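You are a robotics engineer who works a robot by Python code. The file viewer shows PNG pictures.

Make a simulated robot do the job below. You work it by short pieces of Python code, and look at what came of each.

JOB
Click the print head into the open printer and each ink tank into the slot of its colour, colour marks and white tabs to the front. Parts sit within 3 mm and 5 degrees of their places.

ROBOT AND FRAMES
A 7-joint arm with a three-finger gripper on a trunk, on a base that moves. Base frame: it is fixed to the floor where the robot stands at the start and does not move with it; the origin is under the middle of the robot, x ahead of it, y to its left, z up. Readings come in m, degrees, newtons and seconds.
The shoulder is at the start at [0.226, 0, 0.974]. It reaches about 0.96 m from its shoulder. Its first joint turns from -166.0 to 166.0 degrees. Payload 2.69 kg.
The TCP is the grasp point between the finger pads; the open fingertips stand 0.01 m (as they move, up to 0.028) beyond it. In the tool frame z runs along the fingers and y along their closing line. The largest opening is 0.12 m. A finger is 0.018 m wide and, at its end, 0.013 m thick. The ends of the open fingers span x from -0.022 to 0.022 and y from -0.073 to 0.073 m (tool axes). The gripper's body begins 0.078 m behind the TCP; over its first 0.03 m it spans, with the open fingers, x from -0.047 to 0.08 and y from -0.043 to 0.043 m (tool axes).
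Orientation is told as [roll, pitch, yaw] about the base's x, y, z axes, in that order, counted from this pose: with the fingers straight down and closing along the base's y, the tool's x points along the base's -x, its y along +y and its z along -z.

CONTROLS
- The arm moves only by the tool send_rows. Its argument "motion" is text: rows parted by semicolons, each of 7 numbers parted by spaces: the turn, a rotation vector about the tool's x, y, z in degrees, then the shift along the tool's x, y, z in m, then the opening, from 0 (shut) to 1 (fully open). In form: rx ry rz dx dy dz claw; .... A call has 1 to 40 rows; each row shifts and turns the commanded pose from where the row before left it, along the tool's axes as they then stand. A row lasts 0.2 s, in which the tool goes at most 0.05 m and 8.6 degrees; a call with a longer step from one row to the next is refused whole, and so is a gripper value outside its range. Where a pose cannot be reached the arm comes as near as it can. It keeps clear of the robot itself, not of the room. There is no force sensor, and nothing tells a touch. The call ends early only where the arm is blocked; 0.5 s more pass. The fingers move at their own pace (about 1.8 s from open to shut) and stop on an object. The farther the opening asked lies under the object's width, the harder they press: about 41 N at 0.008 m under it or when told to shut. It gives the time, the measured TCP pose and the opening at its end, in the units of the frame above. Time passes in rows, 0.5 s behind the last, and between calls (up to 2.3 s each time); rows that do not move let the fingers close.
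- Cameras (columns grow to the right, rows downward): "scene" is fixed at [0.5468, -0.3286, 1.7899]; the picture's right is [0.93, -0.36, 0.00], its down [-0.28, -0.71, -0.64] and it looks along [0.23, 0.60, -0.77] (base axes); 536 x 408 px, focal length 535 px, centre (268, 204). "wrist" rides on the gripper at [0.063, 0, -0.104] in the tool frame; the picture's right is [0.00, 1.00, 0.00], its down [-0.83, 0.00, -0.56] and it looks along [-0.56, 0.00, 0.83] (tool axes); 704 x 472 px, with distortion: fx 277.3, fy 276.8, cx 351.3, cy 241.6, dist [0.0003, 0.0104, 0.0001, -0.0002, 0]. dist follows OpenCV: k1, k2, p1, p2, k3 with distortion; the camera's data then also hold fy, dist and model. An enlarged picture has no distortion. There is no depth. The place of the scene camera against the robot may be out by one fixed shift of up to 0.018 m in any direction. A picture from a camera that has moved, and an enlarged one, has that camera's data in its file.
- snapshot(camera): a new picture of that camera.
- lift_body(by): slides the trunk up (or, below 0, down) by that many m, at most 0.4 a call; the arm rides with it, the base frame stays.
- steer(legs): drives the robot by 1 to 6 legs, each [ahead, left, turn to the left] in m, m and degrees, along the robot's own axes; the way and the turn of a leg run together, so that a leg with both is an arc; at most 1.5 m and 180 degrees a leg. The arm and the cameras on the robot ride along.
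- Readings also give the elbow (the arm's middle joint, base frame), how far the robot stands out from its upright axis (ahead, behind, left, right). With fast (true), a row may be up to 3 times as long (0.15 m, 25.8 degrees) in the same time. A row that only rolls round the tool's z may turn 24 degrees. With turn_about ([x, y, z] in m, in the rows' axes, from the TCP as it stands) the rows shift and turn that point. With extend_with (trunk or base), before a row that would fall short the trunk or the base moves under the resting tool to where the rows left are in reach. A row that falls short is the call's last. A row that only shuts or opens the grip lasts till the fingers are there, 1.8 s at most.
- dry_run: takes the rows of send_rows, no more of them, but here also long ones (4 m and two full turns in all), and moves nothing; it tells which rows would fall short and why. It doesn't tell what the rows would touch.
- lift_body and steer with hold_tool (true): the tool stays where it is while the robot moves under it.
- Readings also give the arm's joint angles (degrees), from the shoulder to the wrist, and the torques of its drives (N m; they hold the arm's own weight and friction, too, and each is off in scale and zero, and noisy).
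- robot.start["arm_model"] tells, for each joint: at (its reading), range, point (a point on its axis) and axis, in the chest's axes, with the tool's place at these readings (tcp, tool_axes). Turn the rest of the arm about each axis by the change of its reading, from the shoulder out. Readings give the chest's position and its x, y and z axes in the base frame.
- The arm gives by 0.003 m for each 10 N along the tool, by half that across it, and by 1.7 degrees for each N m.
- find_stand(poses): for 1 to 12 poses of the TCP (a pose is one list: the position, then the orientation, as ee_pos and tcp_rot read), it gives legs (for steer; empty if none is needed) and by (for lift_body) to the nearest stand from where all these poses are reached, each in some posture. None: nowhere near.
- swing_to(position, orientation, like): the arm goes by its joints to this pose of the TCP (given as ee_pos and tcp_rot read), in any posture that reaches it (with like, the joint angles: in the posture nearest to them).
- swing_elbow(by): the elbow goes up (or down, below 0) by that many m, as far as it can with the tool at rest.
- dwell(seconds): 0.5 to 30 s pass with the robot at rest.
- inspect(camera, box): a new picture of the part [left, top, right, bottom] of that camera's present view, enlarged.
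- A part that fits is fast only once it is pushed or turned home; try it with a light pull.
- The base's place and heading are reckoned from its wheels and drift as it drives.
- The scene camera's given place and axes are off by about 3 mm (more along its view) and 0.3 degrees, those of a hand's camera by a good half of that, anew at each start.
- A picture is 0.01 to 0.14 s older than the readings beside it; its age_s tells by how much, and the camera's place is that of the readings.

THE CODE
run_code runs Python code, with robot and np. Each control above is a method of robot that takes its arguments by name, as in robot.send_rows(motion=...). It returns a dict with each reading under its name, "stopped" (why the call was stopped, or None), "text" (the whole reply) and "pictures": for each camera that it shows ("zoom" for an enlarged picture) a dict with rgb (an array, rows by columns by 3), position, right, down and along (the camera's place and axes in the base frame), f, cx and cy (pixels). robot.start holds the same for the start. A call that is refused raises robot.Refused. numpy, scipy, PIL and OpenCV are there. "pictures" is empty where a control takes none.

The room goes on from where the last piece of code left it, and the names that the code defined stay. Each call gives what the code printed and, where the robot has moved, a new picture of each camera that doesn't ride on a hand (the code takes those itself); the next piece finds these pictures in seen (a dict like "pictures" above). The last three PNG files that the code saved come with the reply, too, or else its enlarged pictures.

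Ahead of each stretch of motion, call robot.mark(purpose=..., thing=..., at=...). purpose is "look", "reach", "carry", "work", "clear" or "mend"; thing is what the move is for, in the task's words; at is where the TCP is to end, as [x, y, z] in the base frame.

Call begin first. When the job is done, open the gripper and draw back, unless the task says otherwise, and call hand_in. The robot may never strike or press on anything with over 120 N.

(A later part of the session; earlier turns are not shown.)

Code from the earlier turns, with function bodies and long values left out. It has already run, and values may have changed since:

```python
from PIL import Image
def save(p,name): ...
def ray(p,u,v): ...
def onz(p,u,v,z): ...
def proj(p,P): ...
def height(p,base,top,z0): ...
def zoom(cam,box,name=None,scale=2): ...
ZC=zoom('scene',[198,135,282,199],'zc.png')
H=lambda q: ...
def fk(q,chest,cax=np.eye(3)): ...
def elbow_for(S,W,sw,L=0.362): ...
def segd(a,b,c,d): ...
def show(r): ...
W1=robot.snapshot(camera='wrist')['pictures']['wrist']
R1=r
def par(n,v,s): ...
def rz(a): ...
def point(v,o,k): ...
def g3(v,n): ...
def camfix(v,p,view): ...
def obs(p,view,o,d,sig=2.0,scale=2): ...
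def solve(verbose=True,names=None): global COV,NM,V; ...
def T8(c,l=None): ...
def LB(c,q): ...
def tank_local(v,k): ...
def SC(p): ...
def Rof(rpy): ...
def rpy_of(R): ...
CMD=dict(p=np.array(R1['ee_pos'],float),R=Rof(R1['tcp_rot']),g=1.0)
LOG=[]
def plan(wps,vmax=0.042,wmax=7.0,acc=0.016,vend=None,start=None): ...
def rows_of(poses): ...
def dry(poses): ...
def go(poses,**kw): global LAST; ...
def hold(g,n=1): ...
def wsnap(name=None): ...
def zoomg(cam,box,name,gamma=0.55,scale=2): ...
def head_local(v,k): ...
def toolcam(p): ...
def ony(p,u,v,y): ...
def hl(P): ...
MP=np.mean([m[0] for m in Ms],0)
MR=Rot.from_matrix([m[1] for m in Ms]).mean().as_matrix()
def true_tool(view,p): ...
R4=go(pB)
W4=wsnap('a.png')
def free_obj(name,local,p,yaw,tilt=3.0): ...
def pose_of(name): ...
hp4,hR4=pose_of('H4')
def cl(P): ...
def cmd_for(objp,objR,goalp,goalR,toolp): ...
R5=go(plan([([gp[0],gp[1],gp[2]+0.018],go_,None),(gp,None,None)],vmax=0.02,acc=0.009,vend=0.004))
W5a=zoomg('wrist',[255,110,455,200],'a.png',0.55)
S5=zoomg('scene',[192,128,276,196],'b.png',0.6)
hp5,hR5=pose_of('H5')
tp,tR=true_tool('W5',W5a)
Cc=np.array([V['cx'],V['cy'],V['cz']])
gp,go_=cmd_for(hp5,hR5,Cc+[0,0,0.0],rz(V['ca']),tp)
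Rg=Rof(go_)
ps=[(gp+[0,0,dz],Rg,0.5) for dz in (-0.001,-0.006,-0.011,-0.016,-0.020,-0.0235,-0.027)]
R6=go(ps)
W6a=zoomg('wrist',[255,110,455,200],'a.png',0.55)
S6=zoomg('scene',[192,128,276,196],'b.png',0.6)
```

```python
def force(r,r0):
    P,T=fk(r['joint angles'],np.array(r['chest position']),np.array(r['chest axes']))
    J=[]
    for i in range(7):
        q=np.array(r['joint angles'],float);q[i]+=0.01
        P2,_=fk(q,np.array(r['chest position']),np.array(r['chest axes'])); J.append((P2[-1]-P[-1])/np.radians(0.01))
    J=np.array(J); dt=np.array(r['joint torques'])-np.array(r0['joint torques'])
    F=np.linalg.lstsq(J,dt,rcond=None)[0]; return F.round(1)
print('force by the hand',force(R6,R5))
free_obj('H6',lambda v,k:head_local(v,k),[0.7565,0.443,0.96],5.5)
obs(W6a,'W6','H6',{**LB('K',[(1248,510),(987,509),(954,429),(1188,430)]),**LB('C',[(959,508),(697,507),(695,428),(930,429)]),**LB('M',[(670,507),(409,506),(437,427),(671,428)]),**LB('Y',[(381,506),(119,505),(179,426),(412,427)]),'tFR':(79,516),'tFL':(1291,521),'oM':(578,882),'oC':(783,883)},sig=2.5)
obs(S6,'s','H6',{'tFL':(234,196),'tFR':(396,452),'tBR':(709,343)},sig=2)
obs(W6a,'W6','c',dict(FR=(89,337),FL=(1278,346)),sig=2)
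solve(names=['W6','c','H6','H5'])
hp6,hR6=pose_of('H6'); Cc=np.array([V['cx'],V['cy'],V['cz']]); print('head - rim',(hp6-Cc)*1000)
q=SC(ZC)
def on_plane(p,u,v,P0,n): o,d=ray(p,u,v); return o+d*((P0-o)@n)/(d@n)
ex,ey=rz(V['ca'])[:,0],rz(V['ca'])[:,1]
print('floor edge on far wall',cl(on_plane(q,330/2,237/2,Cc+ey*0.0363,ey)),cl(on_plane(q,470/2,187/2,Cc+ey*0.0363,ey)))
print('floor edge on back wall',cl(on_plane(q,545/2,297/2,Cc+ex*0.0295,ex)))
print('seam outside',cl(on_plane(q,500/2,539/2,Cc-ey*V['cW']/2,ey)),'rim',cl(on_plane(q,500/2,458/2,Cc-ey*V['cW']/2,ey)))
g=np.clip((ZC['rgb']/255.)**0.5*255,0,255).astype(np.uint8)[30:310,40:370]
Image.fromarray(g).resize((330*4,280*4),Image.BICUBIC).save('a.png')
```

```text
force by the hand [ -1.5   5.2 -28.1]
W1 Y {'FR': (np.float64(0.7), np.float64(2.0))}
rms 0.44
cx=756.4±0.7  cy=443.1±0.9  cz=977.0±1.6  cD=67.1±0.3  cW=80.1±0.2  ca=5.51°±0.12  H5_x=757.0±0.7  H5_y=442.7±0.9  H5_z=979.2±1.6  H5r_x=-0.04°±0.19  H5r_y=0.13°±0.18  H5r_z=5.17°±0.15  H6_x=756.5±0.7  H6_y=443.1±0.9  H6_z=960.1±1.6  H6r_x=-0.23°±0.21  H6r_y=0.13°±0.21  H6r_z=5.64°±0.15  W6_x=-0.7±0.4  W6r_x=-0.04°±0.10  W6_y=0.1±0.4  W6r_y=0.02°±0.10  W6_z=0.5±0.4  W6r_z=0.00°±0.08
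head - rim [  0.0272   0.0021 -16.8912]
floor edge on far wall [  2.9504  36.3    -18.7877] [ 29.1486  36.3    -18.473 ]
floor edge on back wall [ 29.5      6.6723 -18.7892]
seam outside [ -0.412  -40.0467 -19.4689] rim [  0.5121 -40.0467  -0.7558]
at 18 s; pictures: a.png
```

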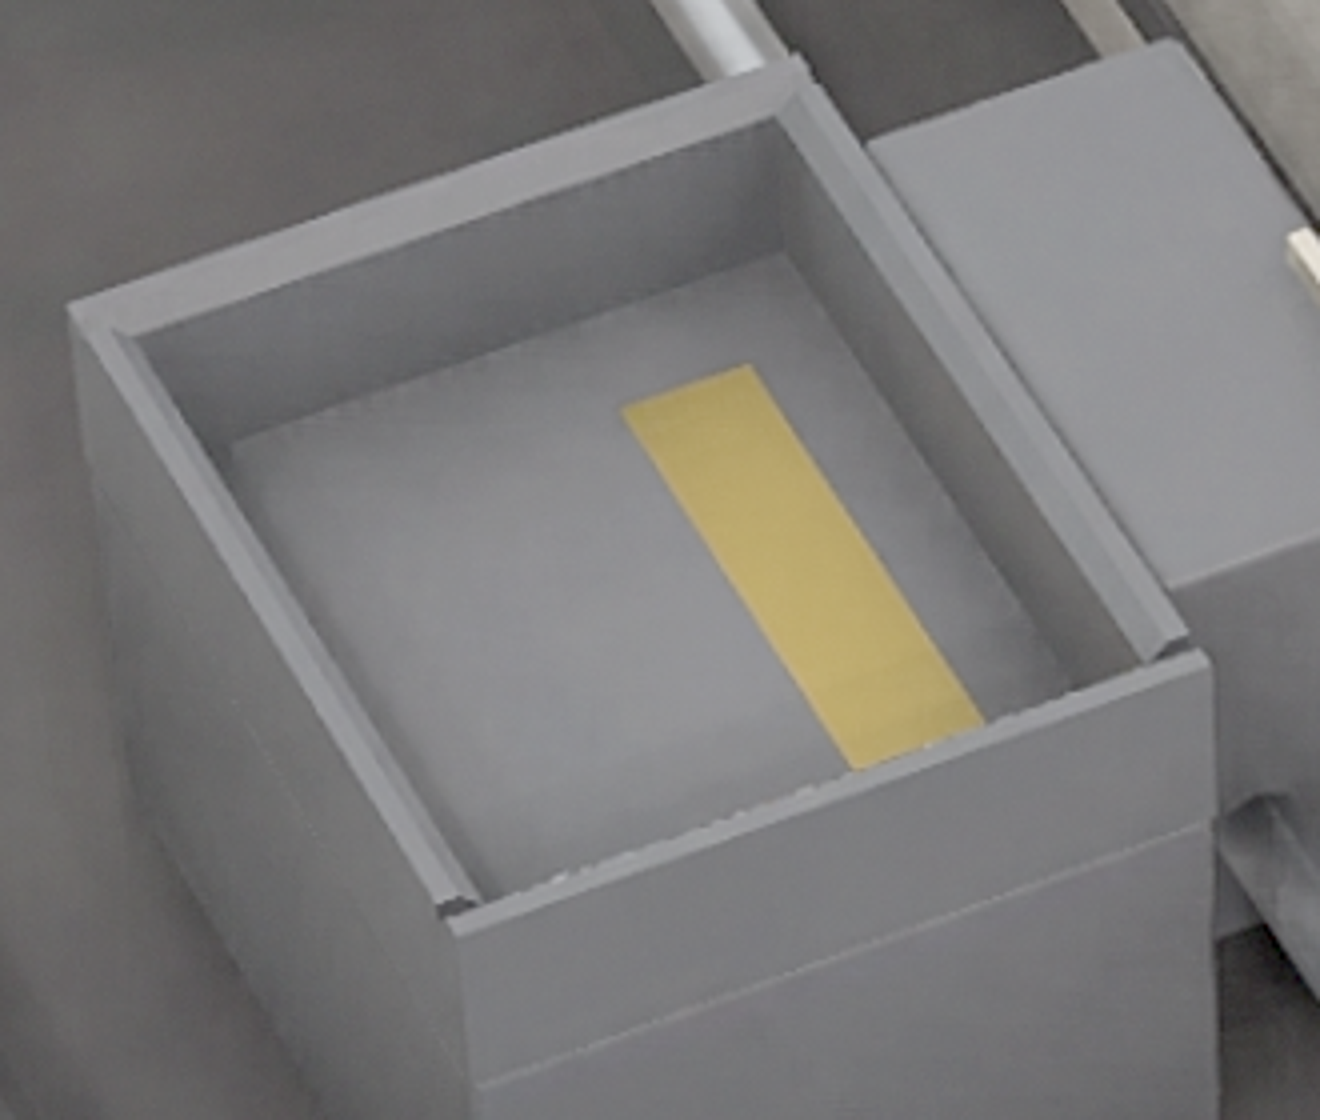

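```python
robot.mark(purpose='work',thing='print head',at=[float(gp[0]),float(gp[1]),float(gp[2]-0.019)])
ps=[(gp+[0,0,dz],Rg,0.5) for dz in (-0.030,-0.033)]
R7=go(ps); print(force(R7,R5))
W7a=zoomg('wrist',[255,110,455,200],'a.png',0.55)
S7=zoomg('scene',[192,128,276,196],'b.png',0.6)
```

```text
n=2 t=18.7 stopped=None cmd=[0.7571 0.4435 0.9931] [0.18 0.15 5.67] meas=[0.756, 0.4432, 1.0104] [0.1, 0.0, 5.6] err_mm=[-1.1 -0.3 17.3] grip=0.0717
   q [10.6, 111.6, -64.0, 124.8, 122.7, -97.1, 115.1] tau [-1.88, 7.96, -3.01, 3.01, -0.41, 1.44, -0.18] elbow [0.9125, 0.1239, 1.181] chest z 1.034
[ -2.4   5.8 -40.4]
at 19 s; pictures: scene, a.png, b.png
```

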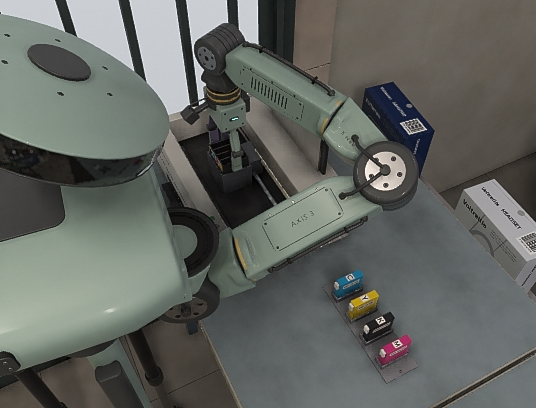

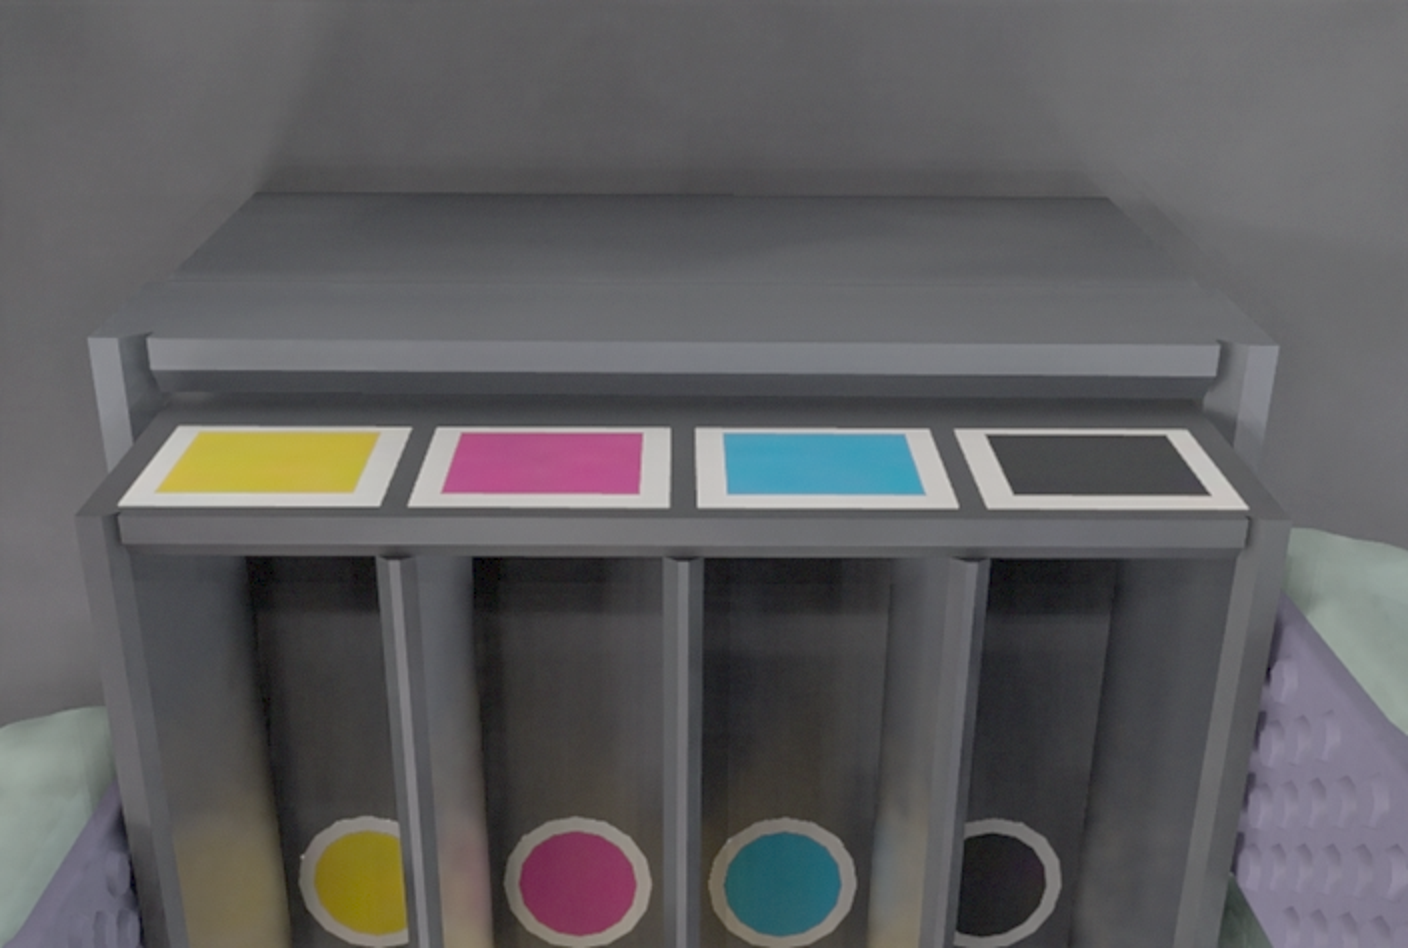

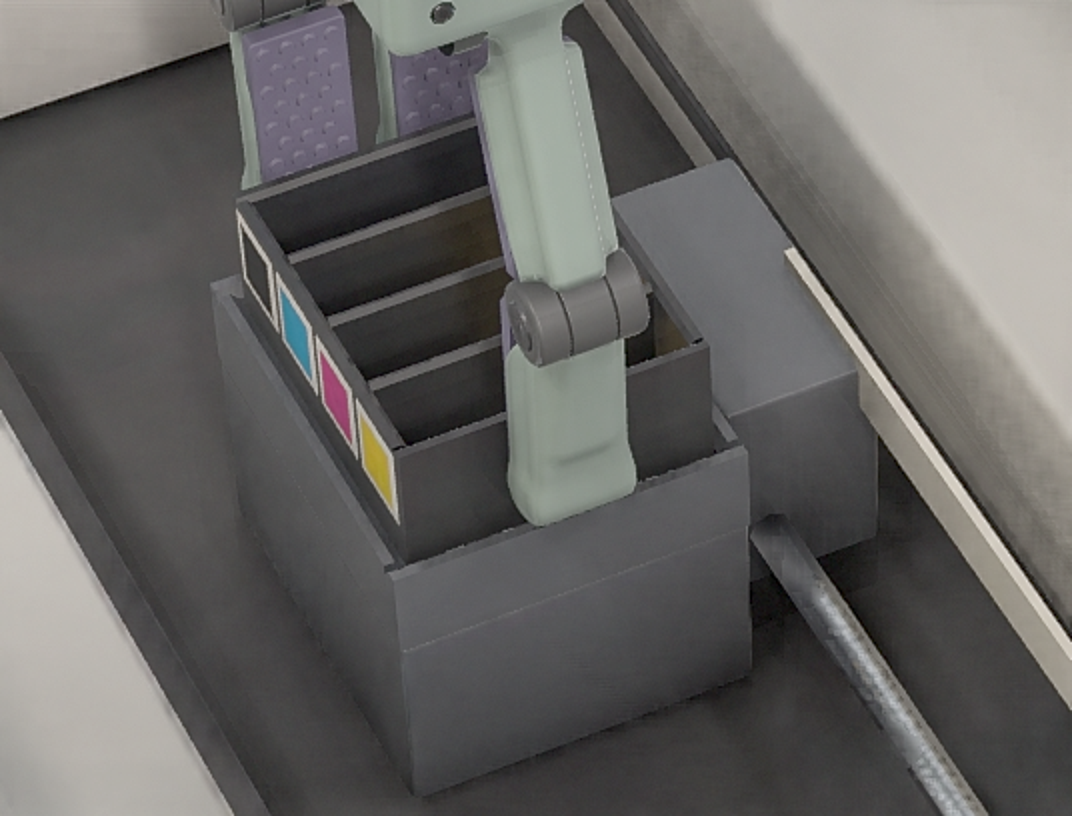

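```python
robot.mark(purpose='work',thing='print head',at=[float(gp[0]),float(gp[1]),1.012])
ps=[(np.array([gp[0],gp[1],z]),Rg,0.5) for z in (1.000,1.007,1.0105,1.012)]
R8=go(ps); print(force(R8,R5))
W8a=zoomg('wrist',[255,110,455,200],'a.png',0.55)
S8=zoomg('scene',[192,128,276,196],'b.png',0.6)
```

```text
n=4 t=19.7 stopped=None cmd=[0.7571 0.4435 1.012 ] [0.18 0.15 5.67] meas=[0.7561, 0.4433, 1.0106] [0.0, 0.1, 5.6] err_mm=[-1.  -0.2 -1.4] grip=0.0717
   q [10.7, 111.7, -63.6, 124.9, 123.0, -97.3, 115.2] tau [-0.26, 13.9, 10.28, -6.53, -0.45, 0.19, -0.27] elbow [0.9125, 0.1239, 1.181] chest z 1.0316
[1.4 2.1 8.3]
at 20 s; pictures: scene, a.png, b.png
```

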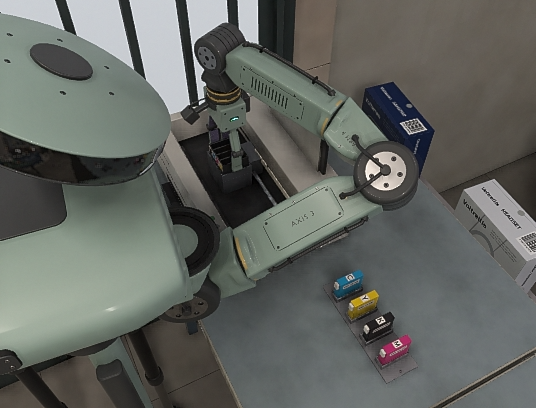

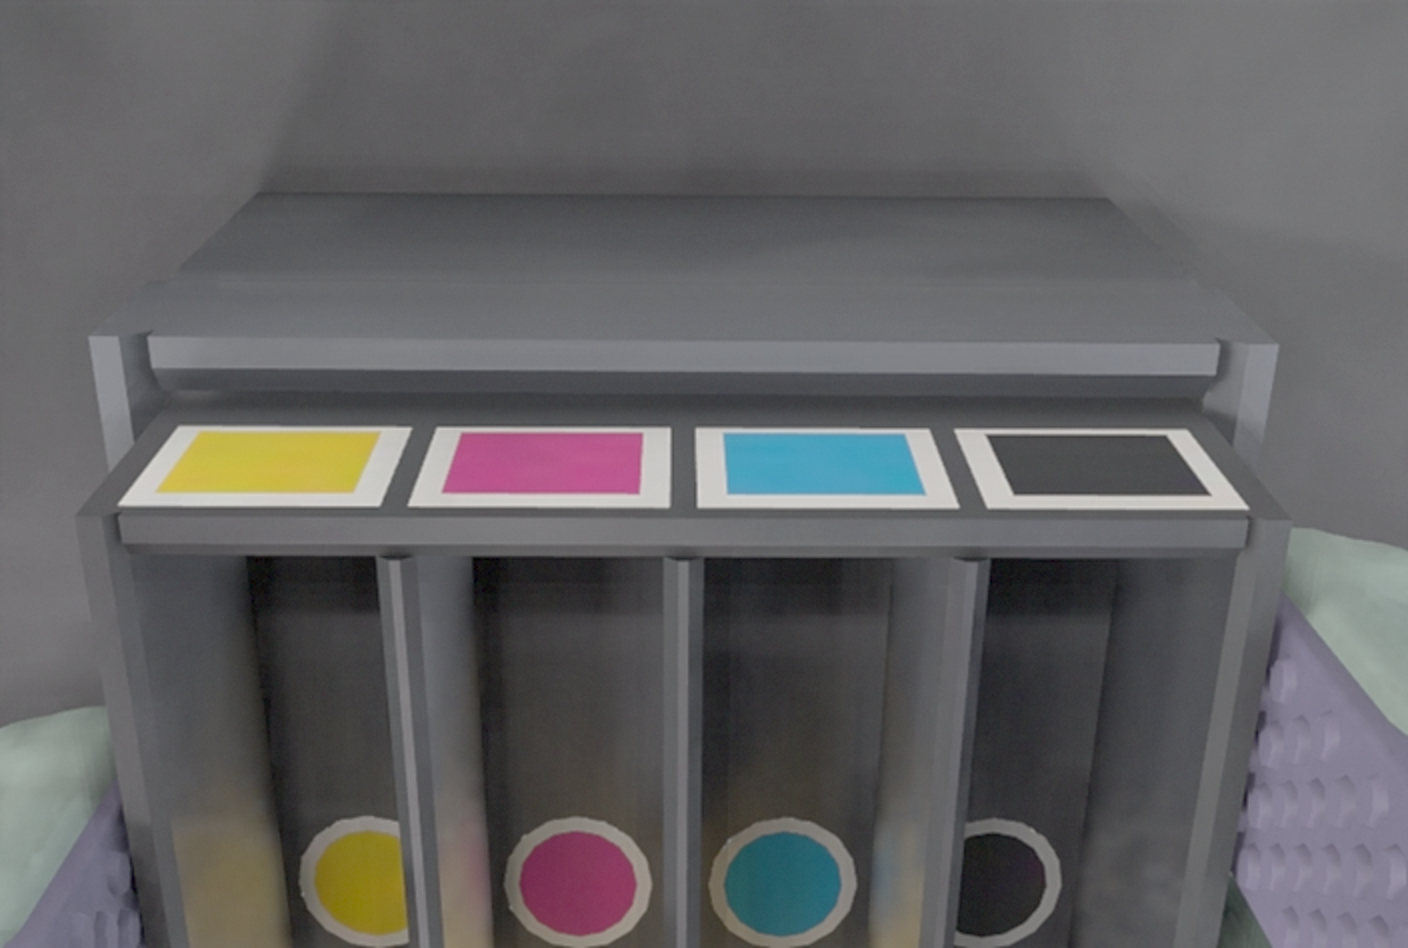

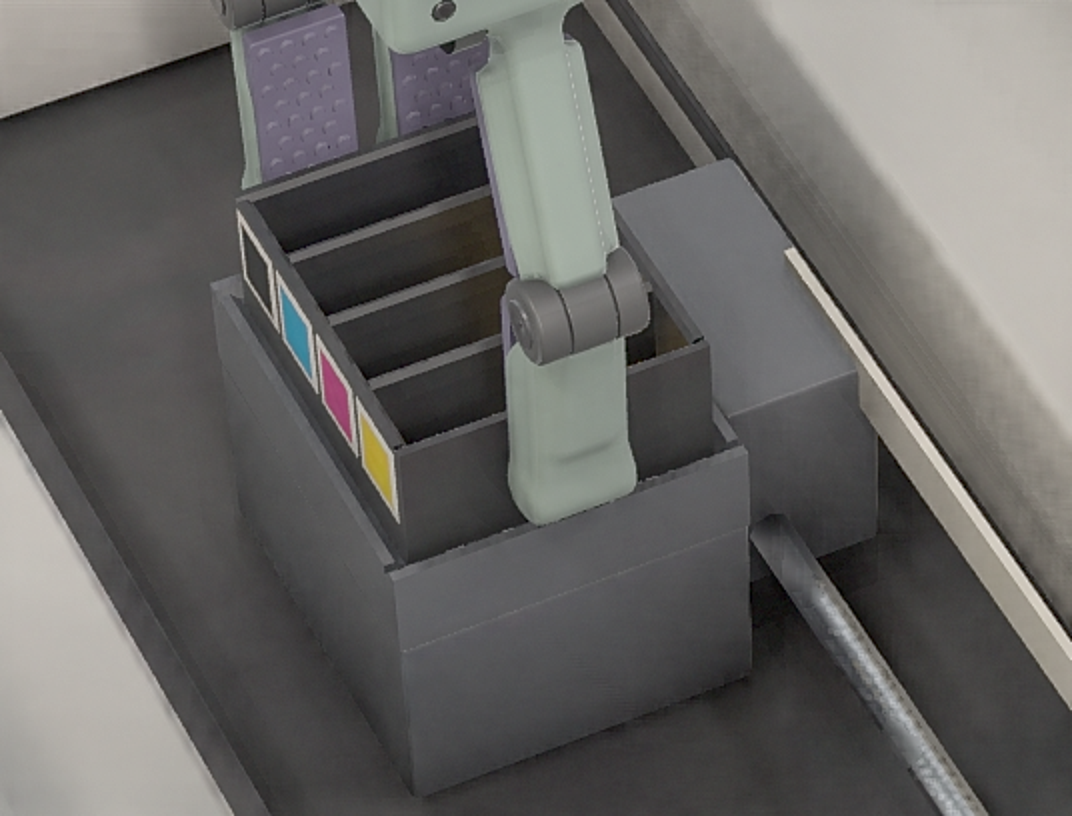

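```python
tp1,tR1=true_tool('W1',W1); offR=tp1-np.array(R1['ee_pos']); print('offset near rack',offR*1000,rpy_of(tR1))
GD=0.015; TIP=0.0274
def grasp_pose(n,gd=GD):
    a=V[n+'a']; return np.array([V[n+'x'],V[n+'y'],V['tz']-gd+TIP])+rz(a)@np.array([0,0.0004,0])-offR, np.degrees(a)
g_,ya=grasp_pose('K'); print(g_,ya)
robot.mark(purpose='clear',thing='print head',at=[0.757,0.443,1.06])
c0=np.array([gp[0],gp[1],1.0098])
CMDs=dict(p=c0,R=Rg,g=0.7)
ps=[(c0,Rg,0.55),(c0,Rg,0.7)]
path=plan([(c0+[0,-0.001,0.035],None,0.7),([0.785,0.36,1.072],None,0.6),([0.86,0.15,1.055],[0.1,0.1,ya],0.38),([g_[0]-0.001,g_[1]+0.003,0.985],None,0.3),([g_[0],g_[1],0.955],None,0.29),(g_,None,0.28)],acc=0.013,vend=0.005,start=CMDs)
for P,Q,g in path: print(P,rpy_of(Q).round(1),round(g,2))
m,_=rows_of(ps+path); print(robot.dry_run(motion=m)['text'])
```

```text
offset near rack [-0.4322 -1.0482 -0.0037] [ 0.1036 -0.0017 -0.6026]
[0.8931 0.0203 0.9302] 5.501816585115535
[0.7571 0.4434 1.0223] [0.2 0.2 5.7] 0.7
[0.7573 0.4418 1.0472] [0.2 0.2 5.7] 0.7
[0.7676 0.4108 1.0642] [0.2 0.2 5.7] 0.66
[0.7805 0.3731 1.0713] [0.2 0.2 5.7] 0.62
[0.7939 0.335  1.0717] [0.2 0.1 5.7] 0.57
[0.808  0.2971 1.0703] [0.2 0.1 5.6] 0.53
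[0.8223 0.2593 1.0678] [0.1 0.1 5.6] 0.49
[0.8363 0.2215 1.0643] [0.1 0.1 5.5] 0.45
[0.8495 0.1835 1.0598] [0.1 0.1 5.5] 0.41
[0.8614 0.1452 1.0542] [0.1 0.1 5.5] 0.38
[0.8714 0.1073 1.0443] [0.1 0.1 5.5] 0.35
[0.8804 0.0708 1.0293] [0.1 0.1 5.5] 0.33
[0.8876 0.041  1.0103] [0.1 0.1 5.5] 0.32
[0.8919 0.0238 0.9868] [0.1 0.1 5.5] 0.3
[0.893  0.0206 0.9635] [0.1 0.1 5.5] 0.29
[0.8931 0.0203 0.9461] [0.1 0.1 5.5] 0.29
[0.8931 0.0203 0.935 ] [0.1 0.1 5.5] 0.28
[0.8931 0.0203 0.9302] [0.1 0.1 5.5] 0.28
every row is in reach
at 20 s; pictures: scene
```

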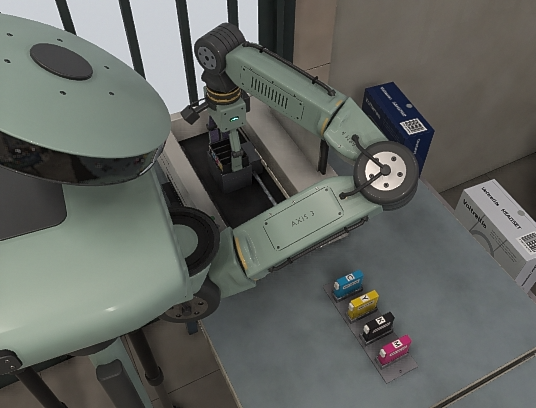

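```python
robot.mark(purpose='clear',thing='print head',at=[0.759,0.438,1.058])
ps=[(c0,Rg,0.56),(c0,Rg,0.7)]+plan([(c0+[0,0,0.025],None,0.7),([0.759,0.438,1.058],None,0.7)],acc=0.012,start=CMDs)
R9=go(ps)
W9a=zoomg('wrist',[265,100,455,235],'a.png',0.55)
S9=zoomg('scene',[192,128,276,196],'b.png',0.6)
robot.mark(purpose='reach',thing='black ink tank',at=[float(x) for x in g_])
path=plan([([0.785,0.36,1.07],None,0.6),([0.86,0.15,1.055],[0.1,0.1,ya],0.38),([g_[0]-0.001,g_[1]+0.003,0.99],None,0.3),([g_[0],g_[1],0.96],None,0.29),(g_,None,0.28)],acc=0.013,vend=0.005)
R10=go(path)
W10=wsnap('c.png')
```

```text
n=6 t=21.5 stopped=None cmd=[0.759 0.438 1.058] [0.18 0.15 5.67] meas=[0.7574, 0.4366, 1.0611] [0.1, 0.2, 5.6] err_mm=[-1.6 -1.4  3.1] grip=0.0836
   q [11.0, 114.2, -58.1, 119.8, 127.6, -102.3, 113.6] tau [-0.81, 13.62, 7.04, -4.57, 0.08, -0.08, -0.2] elbow [0.9048, 0.12, 1.1966] chest z 1.032
n=17 t=25.2 stopped=None cmd=[0.8931 0.0203 0.9302] [0.1 0.1 5.5] meas=[0.8917, 0.0186, 0.9319] [0.2, 0.0, 5.6] err_mm=[-1.4 -1.7  1.7] grip=0.0345
   q [91.0, 99.9, -70.6, 131.0, 110.5, -97.6, 36.8] tau [-0.33, 14.11, 8.07, -2.12, 0.06, 0.01, -0.18] elbow [0.6076, -0.1955, 1.1034] chest z 1.0312
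at 25 s; pictures: scene, a.png, b.png, c.png
```

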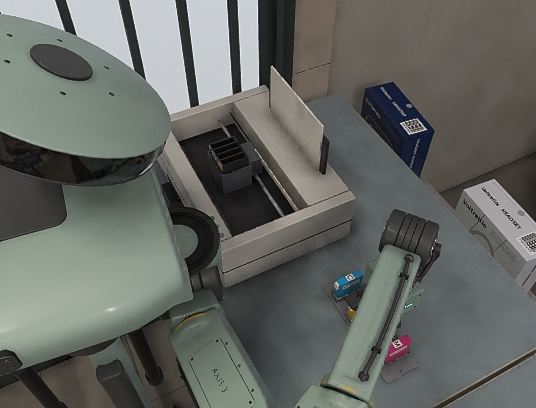

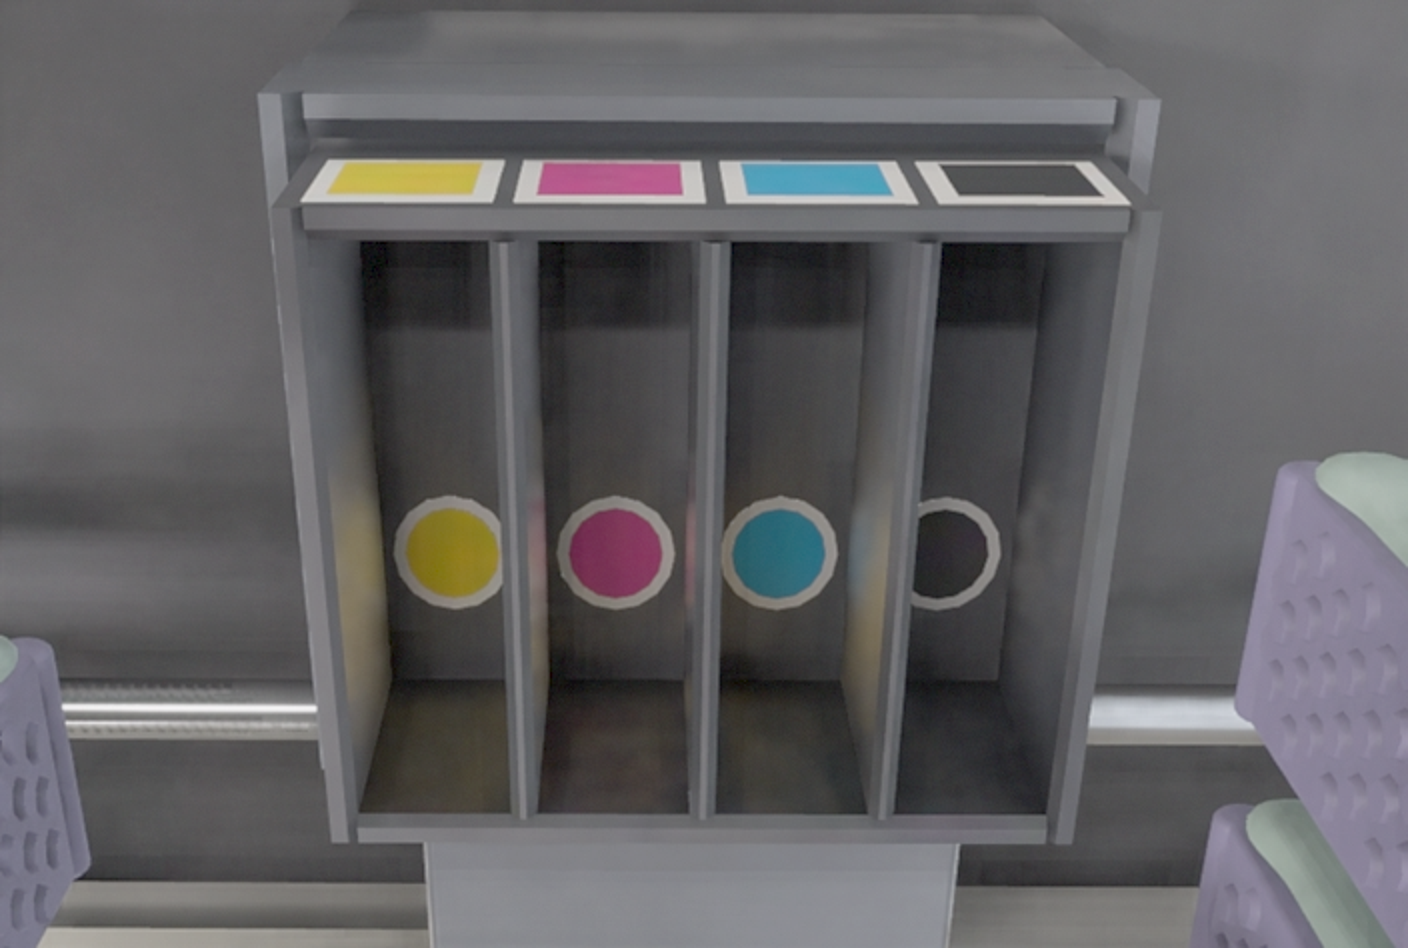

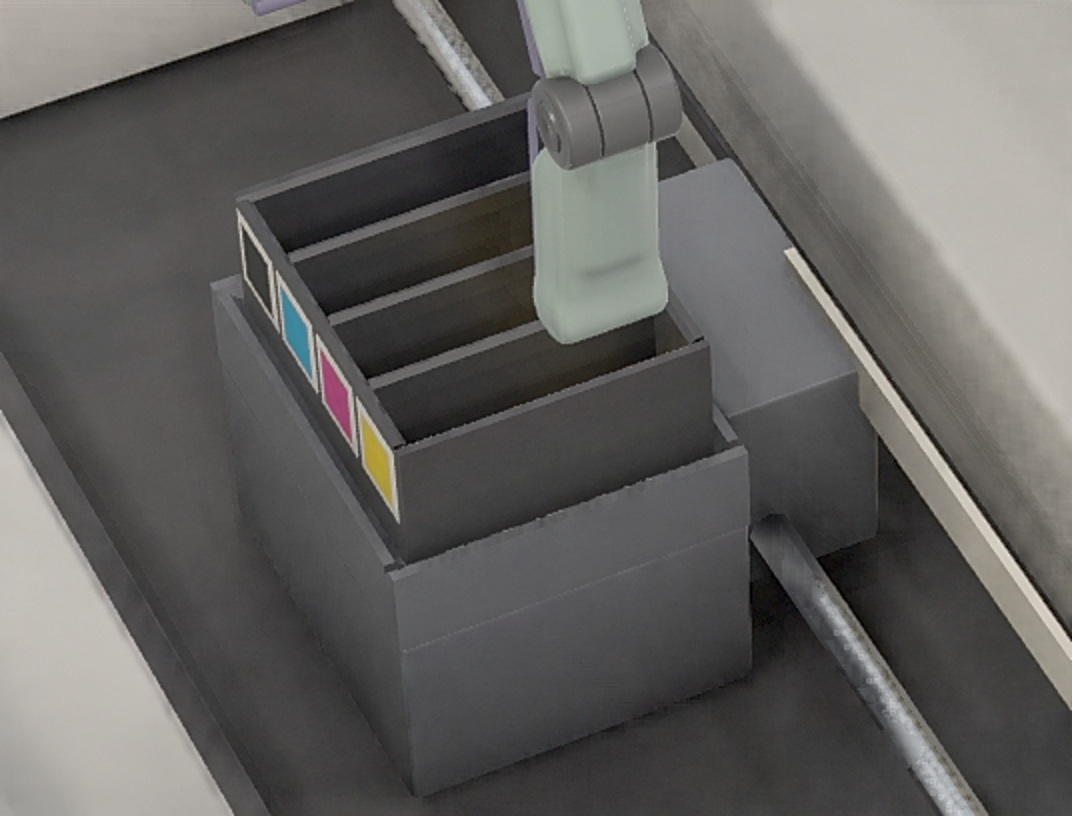

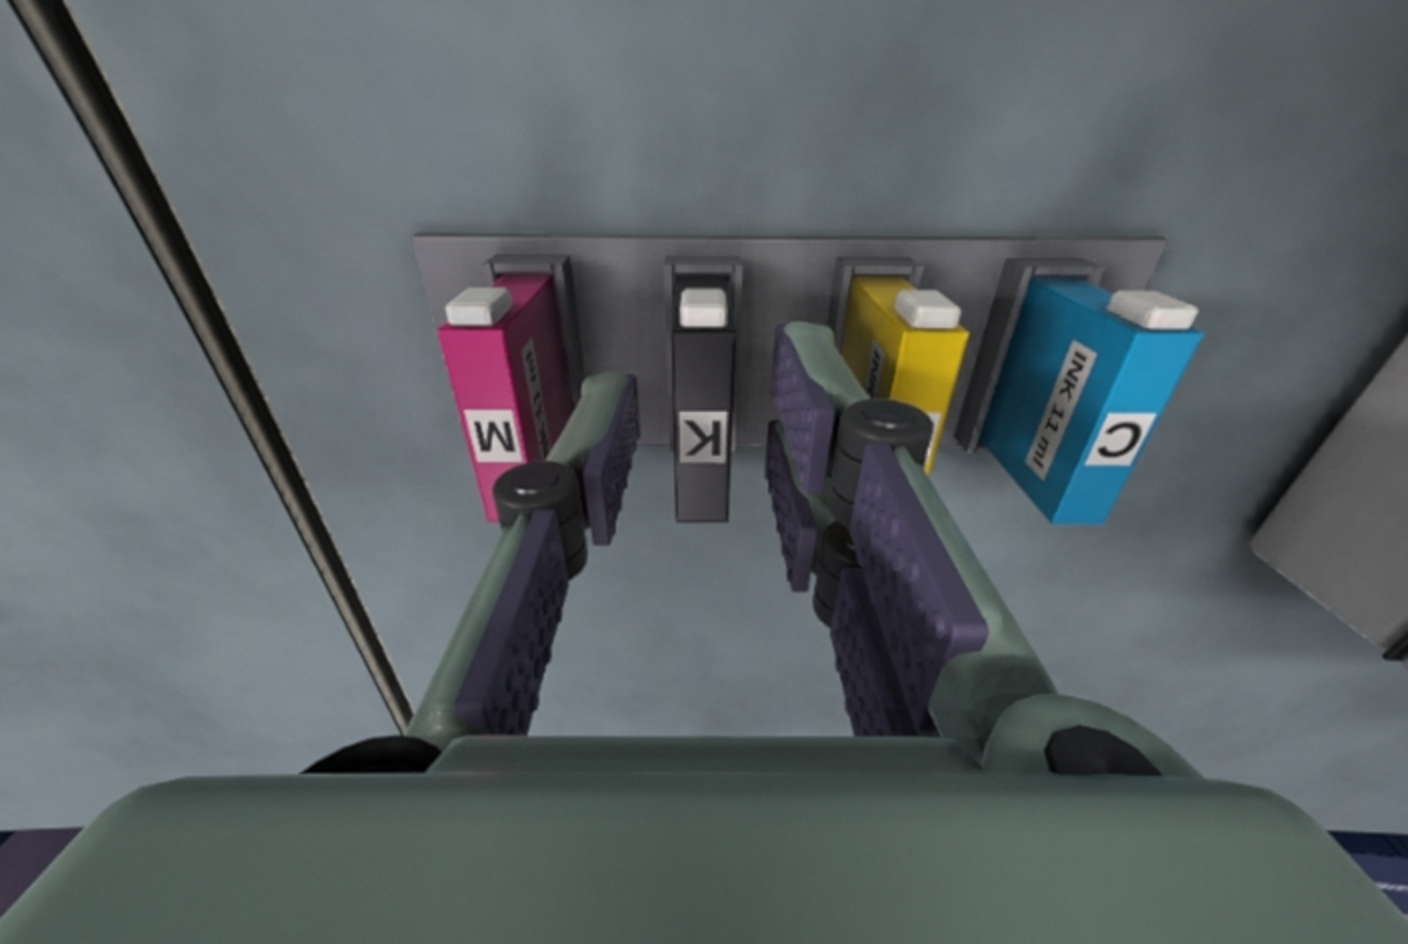

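```python
W10a=zoomg('wrist',[205,115,425,275],'a.png',0.6)
W10b=zoomg('wrist',[400,115,620,275],'b.png',0.7)
S10=zoomg('scene',[198,135,272,197],'c.png',0.5)
```

```text
at 25 s; pictures: a.png, b.png, c.png
```

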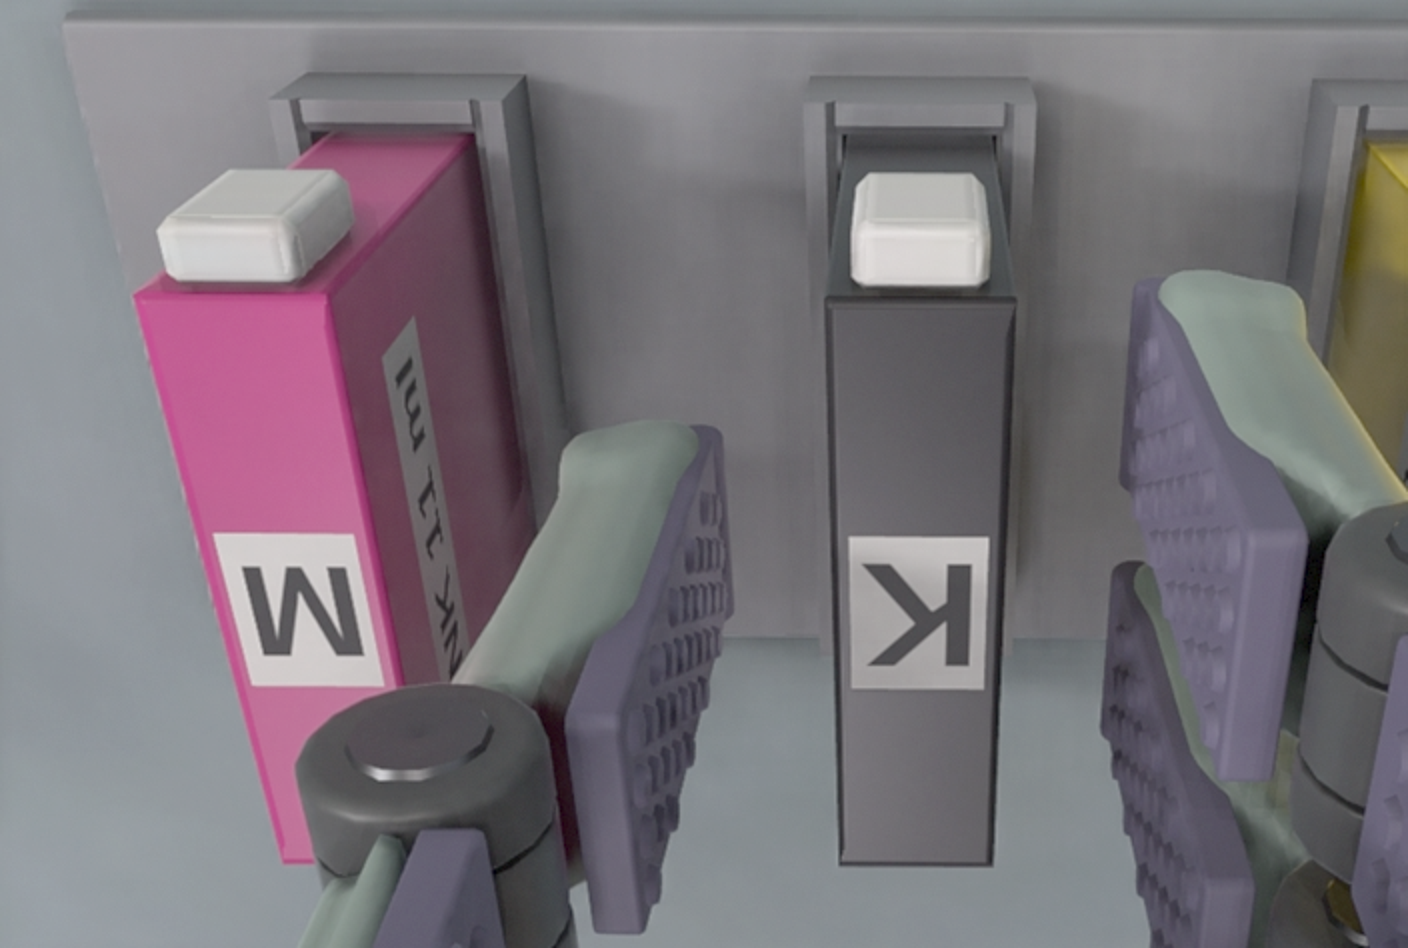

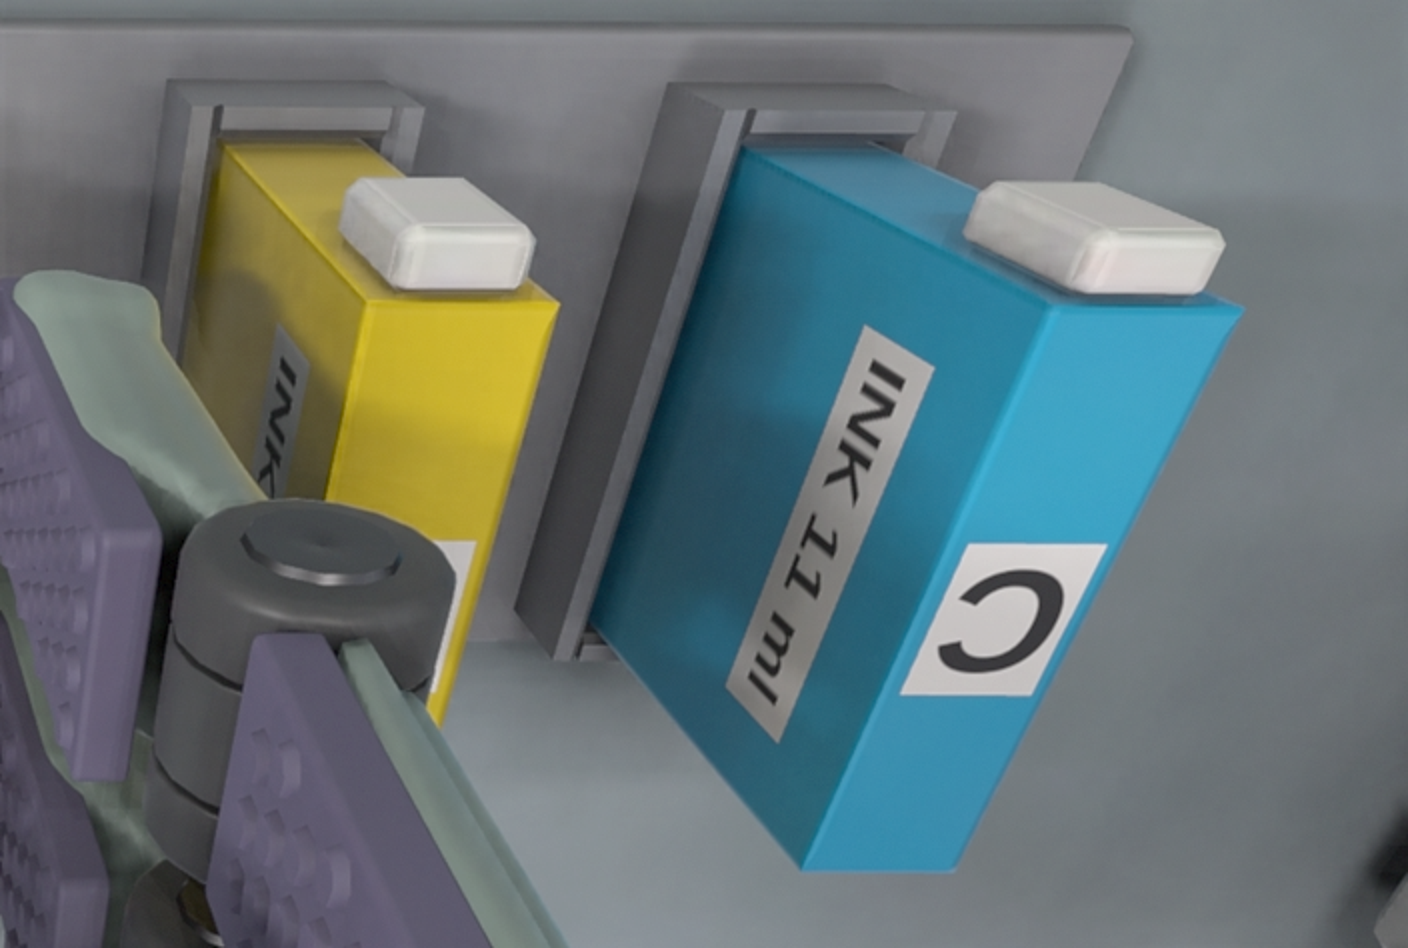

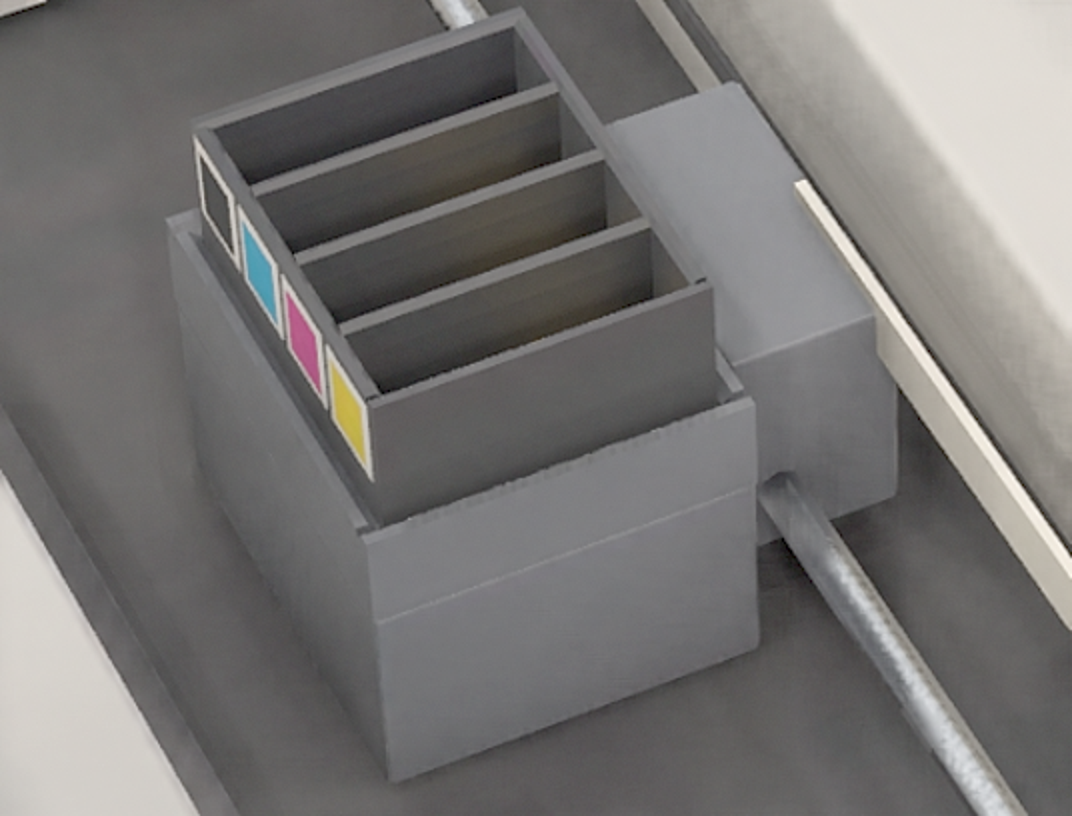

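```python
free_obj('HS',lambda v,k:head_local(v,k),[0.7565,0.443,0.96],5.5,tilt=0.3)
obs(W9a,'W9','HS',{**LB('K',[(1131,205),(936,205),(914,161),(1093,162)]),**LB('C',[(918,204),(725,204),(719,161),(898,161)]),**LB('M',[(706,203),(513,203),(522,160),(701,160)]),**LB('Y',[(495,203),(301,202),(327,159),(505,160)]),'tFR':(272,208),'tFL':(1162,211),'tBL':(1071,843),'tBR':(333,842),'oM':(616,552),'oC':(779,553)},sig=2)
obs(W9a,'W9','c',dict(FR=(258,94),FL=(1160,100)),sig=2)
obs(S10,'s','HS',{'tFL':(191,123),'tFR':(370,409),'tBR':(712,287),'tBL':(519,8),'YBR':(373,480),'KTL':(193,135)},sig=2)
obs(S10,'s','c',dict(FL=(165,218),FR=(368,543),BR=(755,404)),sig=2)
obs(W10a,'W10','K',T8([(1016,297),(825,296),(839,866),(994,866)],[(989,537),(849,537),(852,689),(984,689)]))
obs(W10a,'W10','M',T8([(328,294),(135,294),(283,863),None],[(354,534),(214,533),(252,686),(385,687)]))
obs(W10b,'W10','C',T8([(1245,308),(1054,305),(802,870),(955,872)],[(1107,544),(968,544),(900,695),(1031,696)]))
obs(W10b,'W10','Y',{'FL':(560,303),'FR':(367,300),'lFL':(476,541)})
solve(names=['zt','t','h','c','HS','H6','C','Y','K','M','W9','W10','wm'])
tp,tR=true_tool('W10',W10a); print('tool',tp,rpy_of(tR),'off',(tp-CMD['p'])*1000)
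print('K top in tool',tR.T@(np.array([V['Kx'],V['Ky'],V['tz']])-tp))
t=toolcam(W10a); t.update(position=MP,right=MR[:,0],down=MR[:,1],along=MR[:,2]); t=camfix(V,t,'tool'); h=0.0345/2
print('tips',ony(t,722/2,430/2,-h-0.0004),ony(t,1133/2,285/2,h-0.0004),ony(t,1112/2,570/2,h-0.0004))
q=camfix(V,W9a,'W9'); hs,hR=pose_of('HS')
print('slot floor at back wall',hR.T@(on_plane(q,610/2,681/2,hs+hR[:,0]*0.0264,hR[:,0])-hs)*1000)
q=camfix(V,W10a,'W10'); kx=rz(V['Ka'])[:,0]; Kc=np.array([V['Kx'],V['Ky'],V['tz']])
print('socket foot',on_plane(q,920/2,77/2,Kc-kx*0.0305,kx),'socket rim',on_plane(q,920/2,102/2,Kc-kx*0.0305,kx))
print('socket foot R', on_plane(camfix(V,W10b,'W10'),515/2,609/2,np.array([V['Cx'],V['Cy'],0])+kx*0.0305,kx))
print('head - rim',(hs-np.array([V['cx'],V['cy'],V['cz']]))*1000)
```

```text
s c {'FR': (np.float64(0.7), np.float64(2.2))}
rms 0.46
wm_x=0.7±0.9  wmr_x=0.07°±0.08  wm_y=-0.2±1.0  wmr_y=-0.13°±0.07  wm_z=-0.2±1.3  wmr_z=-0.03°±0.08  zt=860.5±1.6  tL=52.0±0.1  tW=13.9±0.1  tz=917.9±1.6  ts=11.0±0.1  Cx=883.2±0.8  Cy=119.0±1.0  Ca=5.54°±0.17  Yx=888.0±0.8  Yy=69.2±1.0  Ya=5.47°±0.16  Kx=892.8±0.9  Ky=19.5±1.0  Ka=5.54°±0.14  Mx=897.6±0.9  My=-30.2±1.1  Ma=5.47°±0.15  hx=1061.7±0.9  hy=460.9±0.7  hW=71.3±0.1  hD=57.9±0.1  hH=40.1±0.2  hp=17.2±0.0  hs=15.5±0.0  hs2=17.0±0.1  hzl=30.1±0.2  ha=65.71°±0.11  cx=756.5±0.7  cy=443.4±0.9  cz=977.0±1.6  cD=67.0±0.2  cW=80.2±0.2  ca=5.53°±0.11  ts2=14.0±0.1  hfz=8.0±0.8  hfx=12.0±0.3  H6_x=756.4±0.7  H6_y=443.4±0.9  H6_z=960.3±1.6  H6r_x=-0.23°±0.21  H6r_y=0.13°±0.21  H6r_z=5.66°±0.14  HS_x=756.3±0.7  HS_y=443.5±0.9  HS_z=960.3±1.6  HSr_x=0.01°±0.16  HSr_y=0.26°±0.17  HSr_z=5.75°±0.13  W9_x=-0.0±0.4  W9r_x=0.01°±0.09  W9_y=0.1±0.4  W9r_y=-0.04°±0.09  W9_z=-0.1±0.4  W9r_z=-0.00°±0.08  W10_x=0.0±0.4  W10r_x=-0.01°±0.08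  W10_y=-0.7±0.5  W10r_y=0.03°±0.09  W10_z=0.1±0.4  W10r_z=-0.05°±0.07
tool [0.8924 0.0191 0.9302] [0.1016 0.0162 5.7316] off [-0.6958 -1.1568 -0.0246]
K top in tool [-0.0005  0.0003  0.0123]
tips [ 0.0055 -0.0177  0.0358] [0.0237 0.0169 0.021 ] [-0.0008  0.0169  0.0205]
slot floor at back wall [26.4    -9.3162  8.8349]
socket foot [0.8624 0.0166 0.8651] socket rim [0.8624 0.0166 0.876 ]
socket foot R [0.9145 0.112  0.8606]
head - rim [ -0.1683   0.1095 -16.6247]
at 25 s; pictures: none, as the robot has not moved
```

```python
def offs(view,p,rr):
    c=[l for l in LOG if l[2] is rr][0]; tp,tR=true_tool(view,p); return tp-c[0], rpy_of(tR)-rpy_of(c[1])
O=[offs('W4',W4,R4),offs('W5',W5a,R5),offs('W9',W9a,R9)]
for o in O: print(o[0]*1000,o[1])
offC=np.mean([o[0] for o in O],0); offCr=np.mean([o[1] for o in O],0)
TH=0.054
HA=np.degrees(V['HSr_z']+V['ca'])/2
def slot_top(n): return g3(V,'HS_')+rz(np.radians(HA))@np.array([0,(1.5-'KCMY'.index(n))*V['hp'],V['hH']])
def hover_cmd(n,top_in_tool,gap):
    R=Rof([0,0,HA]); return slot_top(n)+[0,0,gap+TH]-R@top_in_tool-offC, np.array([0,0,HA])-offCr
kt=np.array([-0.0005,0.0005,0.0123])
hv,ho=hover_cmd('K',kt,0.008); print(hv,ho)
robot.mark(purpose='reach',thing='black ink tank',at=[float(x) for x in CMD['p']])
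R11=go(hold(0.04))
def carry_path(hv,ho,zc):
    p0=CMD['p']
    return plan([(p0+[0,0,0.03],None,None),(p0+[-0.002,0.006,0.085],None,None),([p0[0]-0.03,max(p0[1]+0.075,0.15),1.07],None,None),([0.79,0.33,zc+0.004],ho,None),([hv[0]+0.002,hv[1]-0.012,zc],None,None),(hv,None,None)],acc=0.012,vend=0.005)
if 0.010<R11['gripper_width']<0.016:
    robot.mark(purpose='carry',thing='black ink tank',at=[float(x) for x in hv])
    pp=carry_path(hv,ho,1.095)
    for P,Q,g in pp: print(P)
    R12=go(pp)
    W12a=zoomg('wrist',[255,95,455,275],'a.png',0.55)
    S12=zoomg('scene',[186,108,270,178],'b.png',0.5)
```

```text
[-1.9092 -0.1665  1.3446] [-0.177  -0.1946  0.2234]
[-1.3559 -0.7474  0.4322] [-0.0299 -0.1269 -0.0641]
[-0.5005 -0.3564  1.9505] [-0.1067  0.0277  0.0963]
[0.7546 0.469  1.0735] [0.1045 0.0979 5.5541]
n=1 t=26.4 stopped=None cmd=[0.8931 0.0203 0.9302] [0.1 0.1 5.5] meas=[0.8916, 0.0188, 0.9318] [0.0, 0.0, 5.7] err_mm=[-1.5 -1.5  1.6] grip=0.0136
   q [91.0, 99.9, -70.6, 131.1, 110.4, -97.6, 36.8] tau [-0.32, 14.46, 8.1, -2.25, 0.1, -0.06, -0.24] elbow [0.6076, -0.1955, 1.1034] chest z 1.0312
[0.8931 0.0203 0.9416]
[0.893  0.0204 0.9645]
[0.8921 0.0231 0.9986]
[0.8878 0.0406 1.0323]
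[0.8805 0.0759 1.0493]
[0.8723 0.1132 1.0608]
[0.8628 0.1509 1.0702]
[0.85   0.1877 1.0791]
[0.8346 0.2237 1.087 ]
[0.8182 0.2595 1.0933]
[0.8024 0.296  1.0976]
[0.7889 0.3335 1.099 ]
[0.7778 0.3709 1.0988]
[0.7691 0.4031 1.0981]
[0.7625 0.4298 1.0971]
[0.7577 0.4511 1.0956]
[0.7554 0.4634 1.0876]
[0.7548 0.4673 1.078 ]
[0.7546 0.469  1.0735]
n=19 t=30.6 stopped=None cmd=[0.7546 0.469  1.0735] [0.1  0.1  5.55] meas=[0.7535, 0.4701, 1.0744] [0.0, 0.0, 5.7] err_mm=[-1.1  1.1  0.9] grip=0.0136
   q [5.8, 116.9, -60.5, 114.3, 127.3, -102.2, 113.6] tau [-0.08, 13.08, 7.84, -4.13, 0.03, 0.0, -0.24] elbow [0.8993, 0.1492, 1.2132] chest z 1.0329
at 31 s; pictures: scene, a.png, b.png
```

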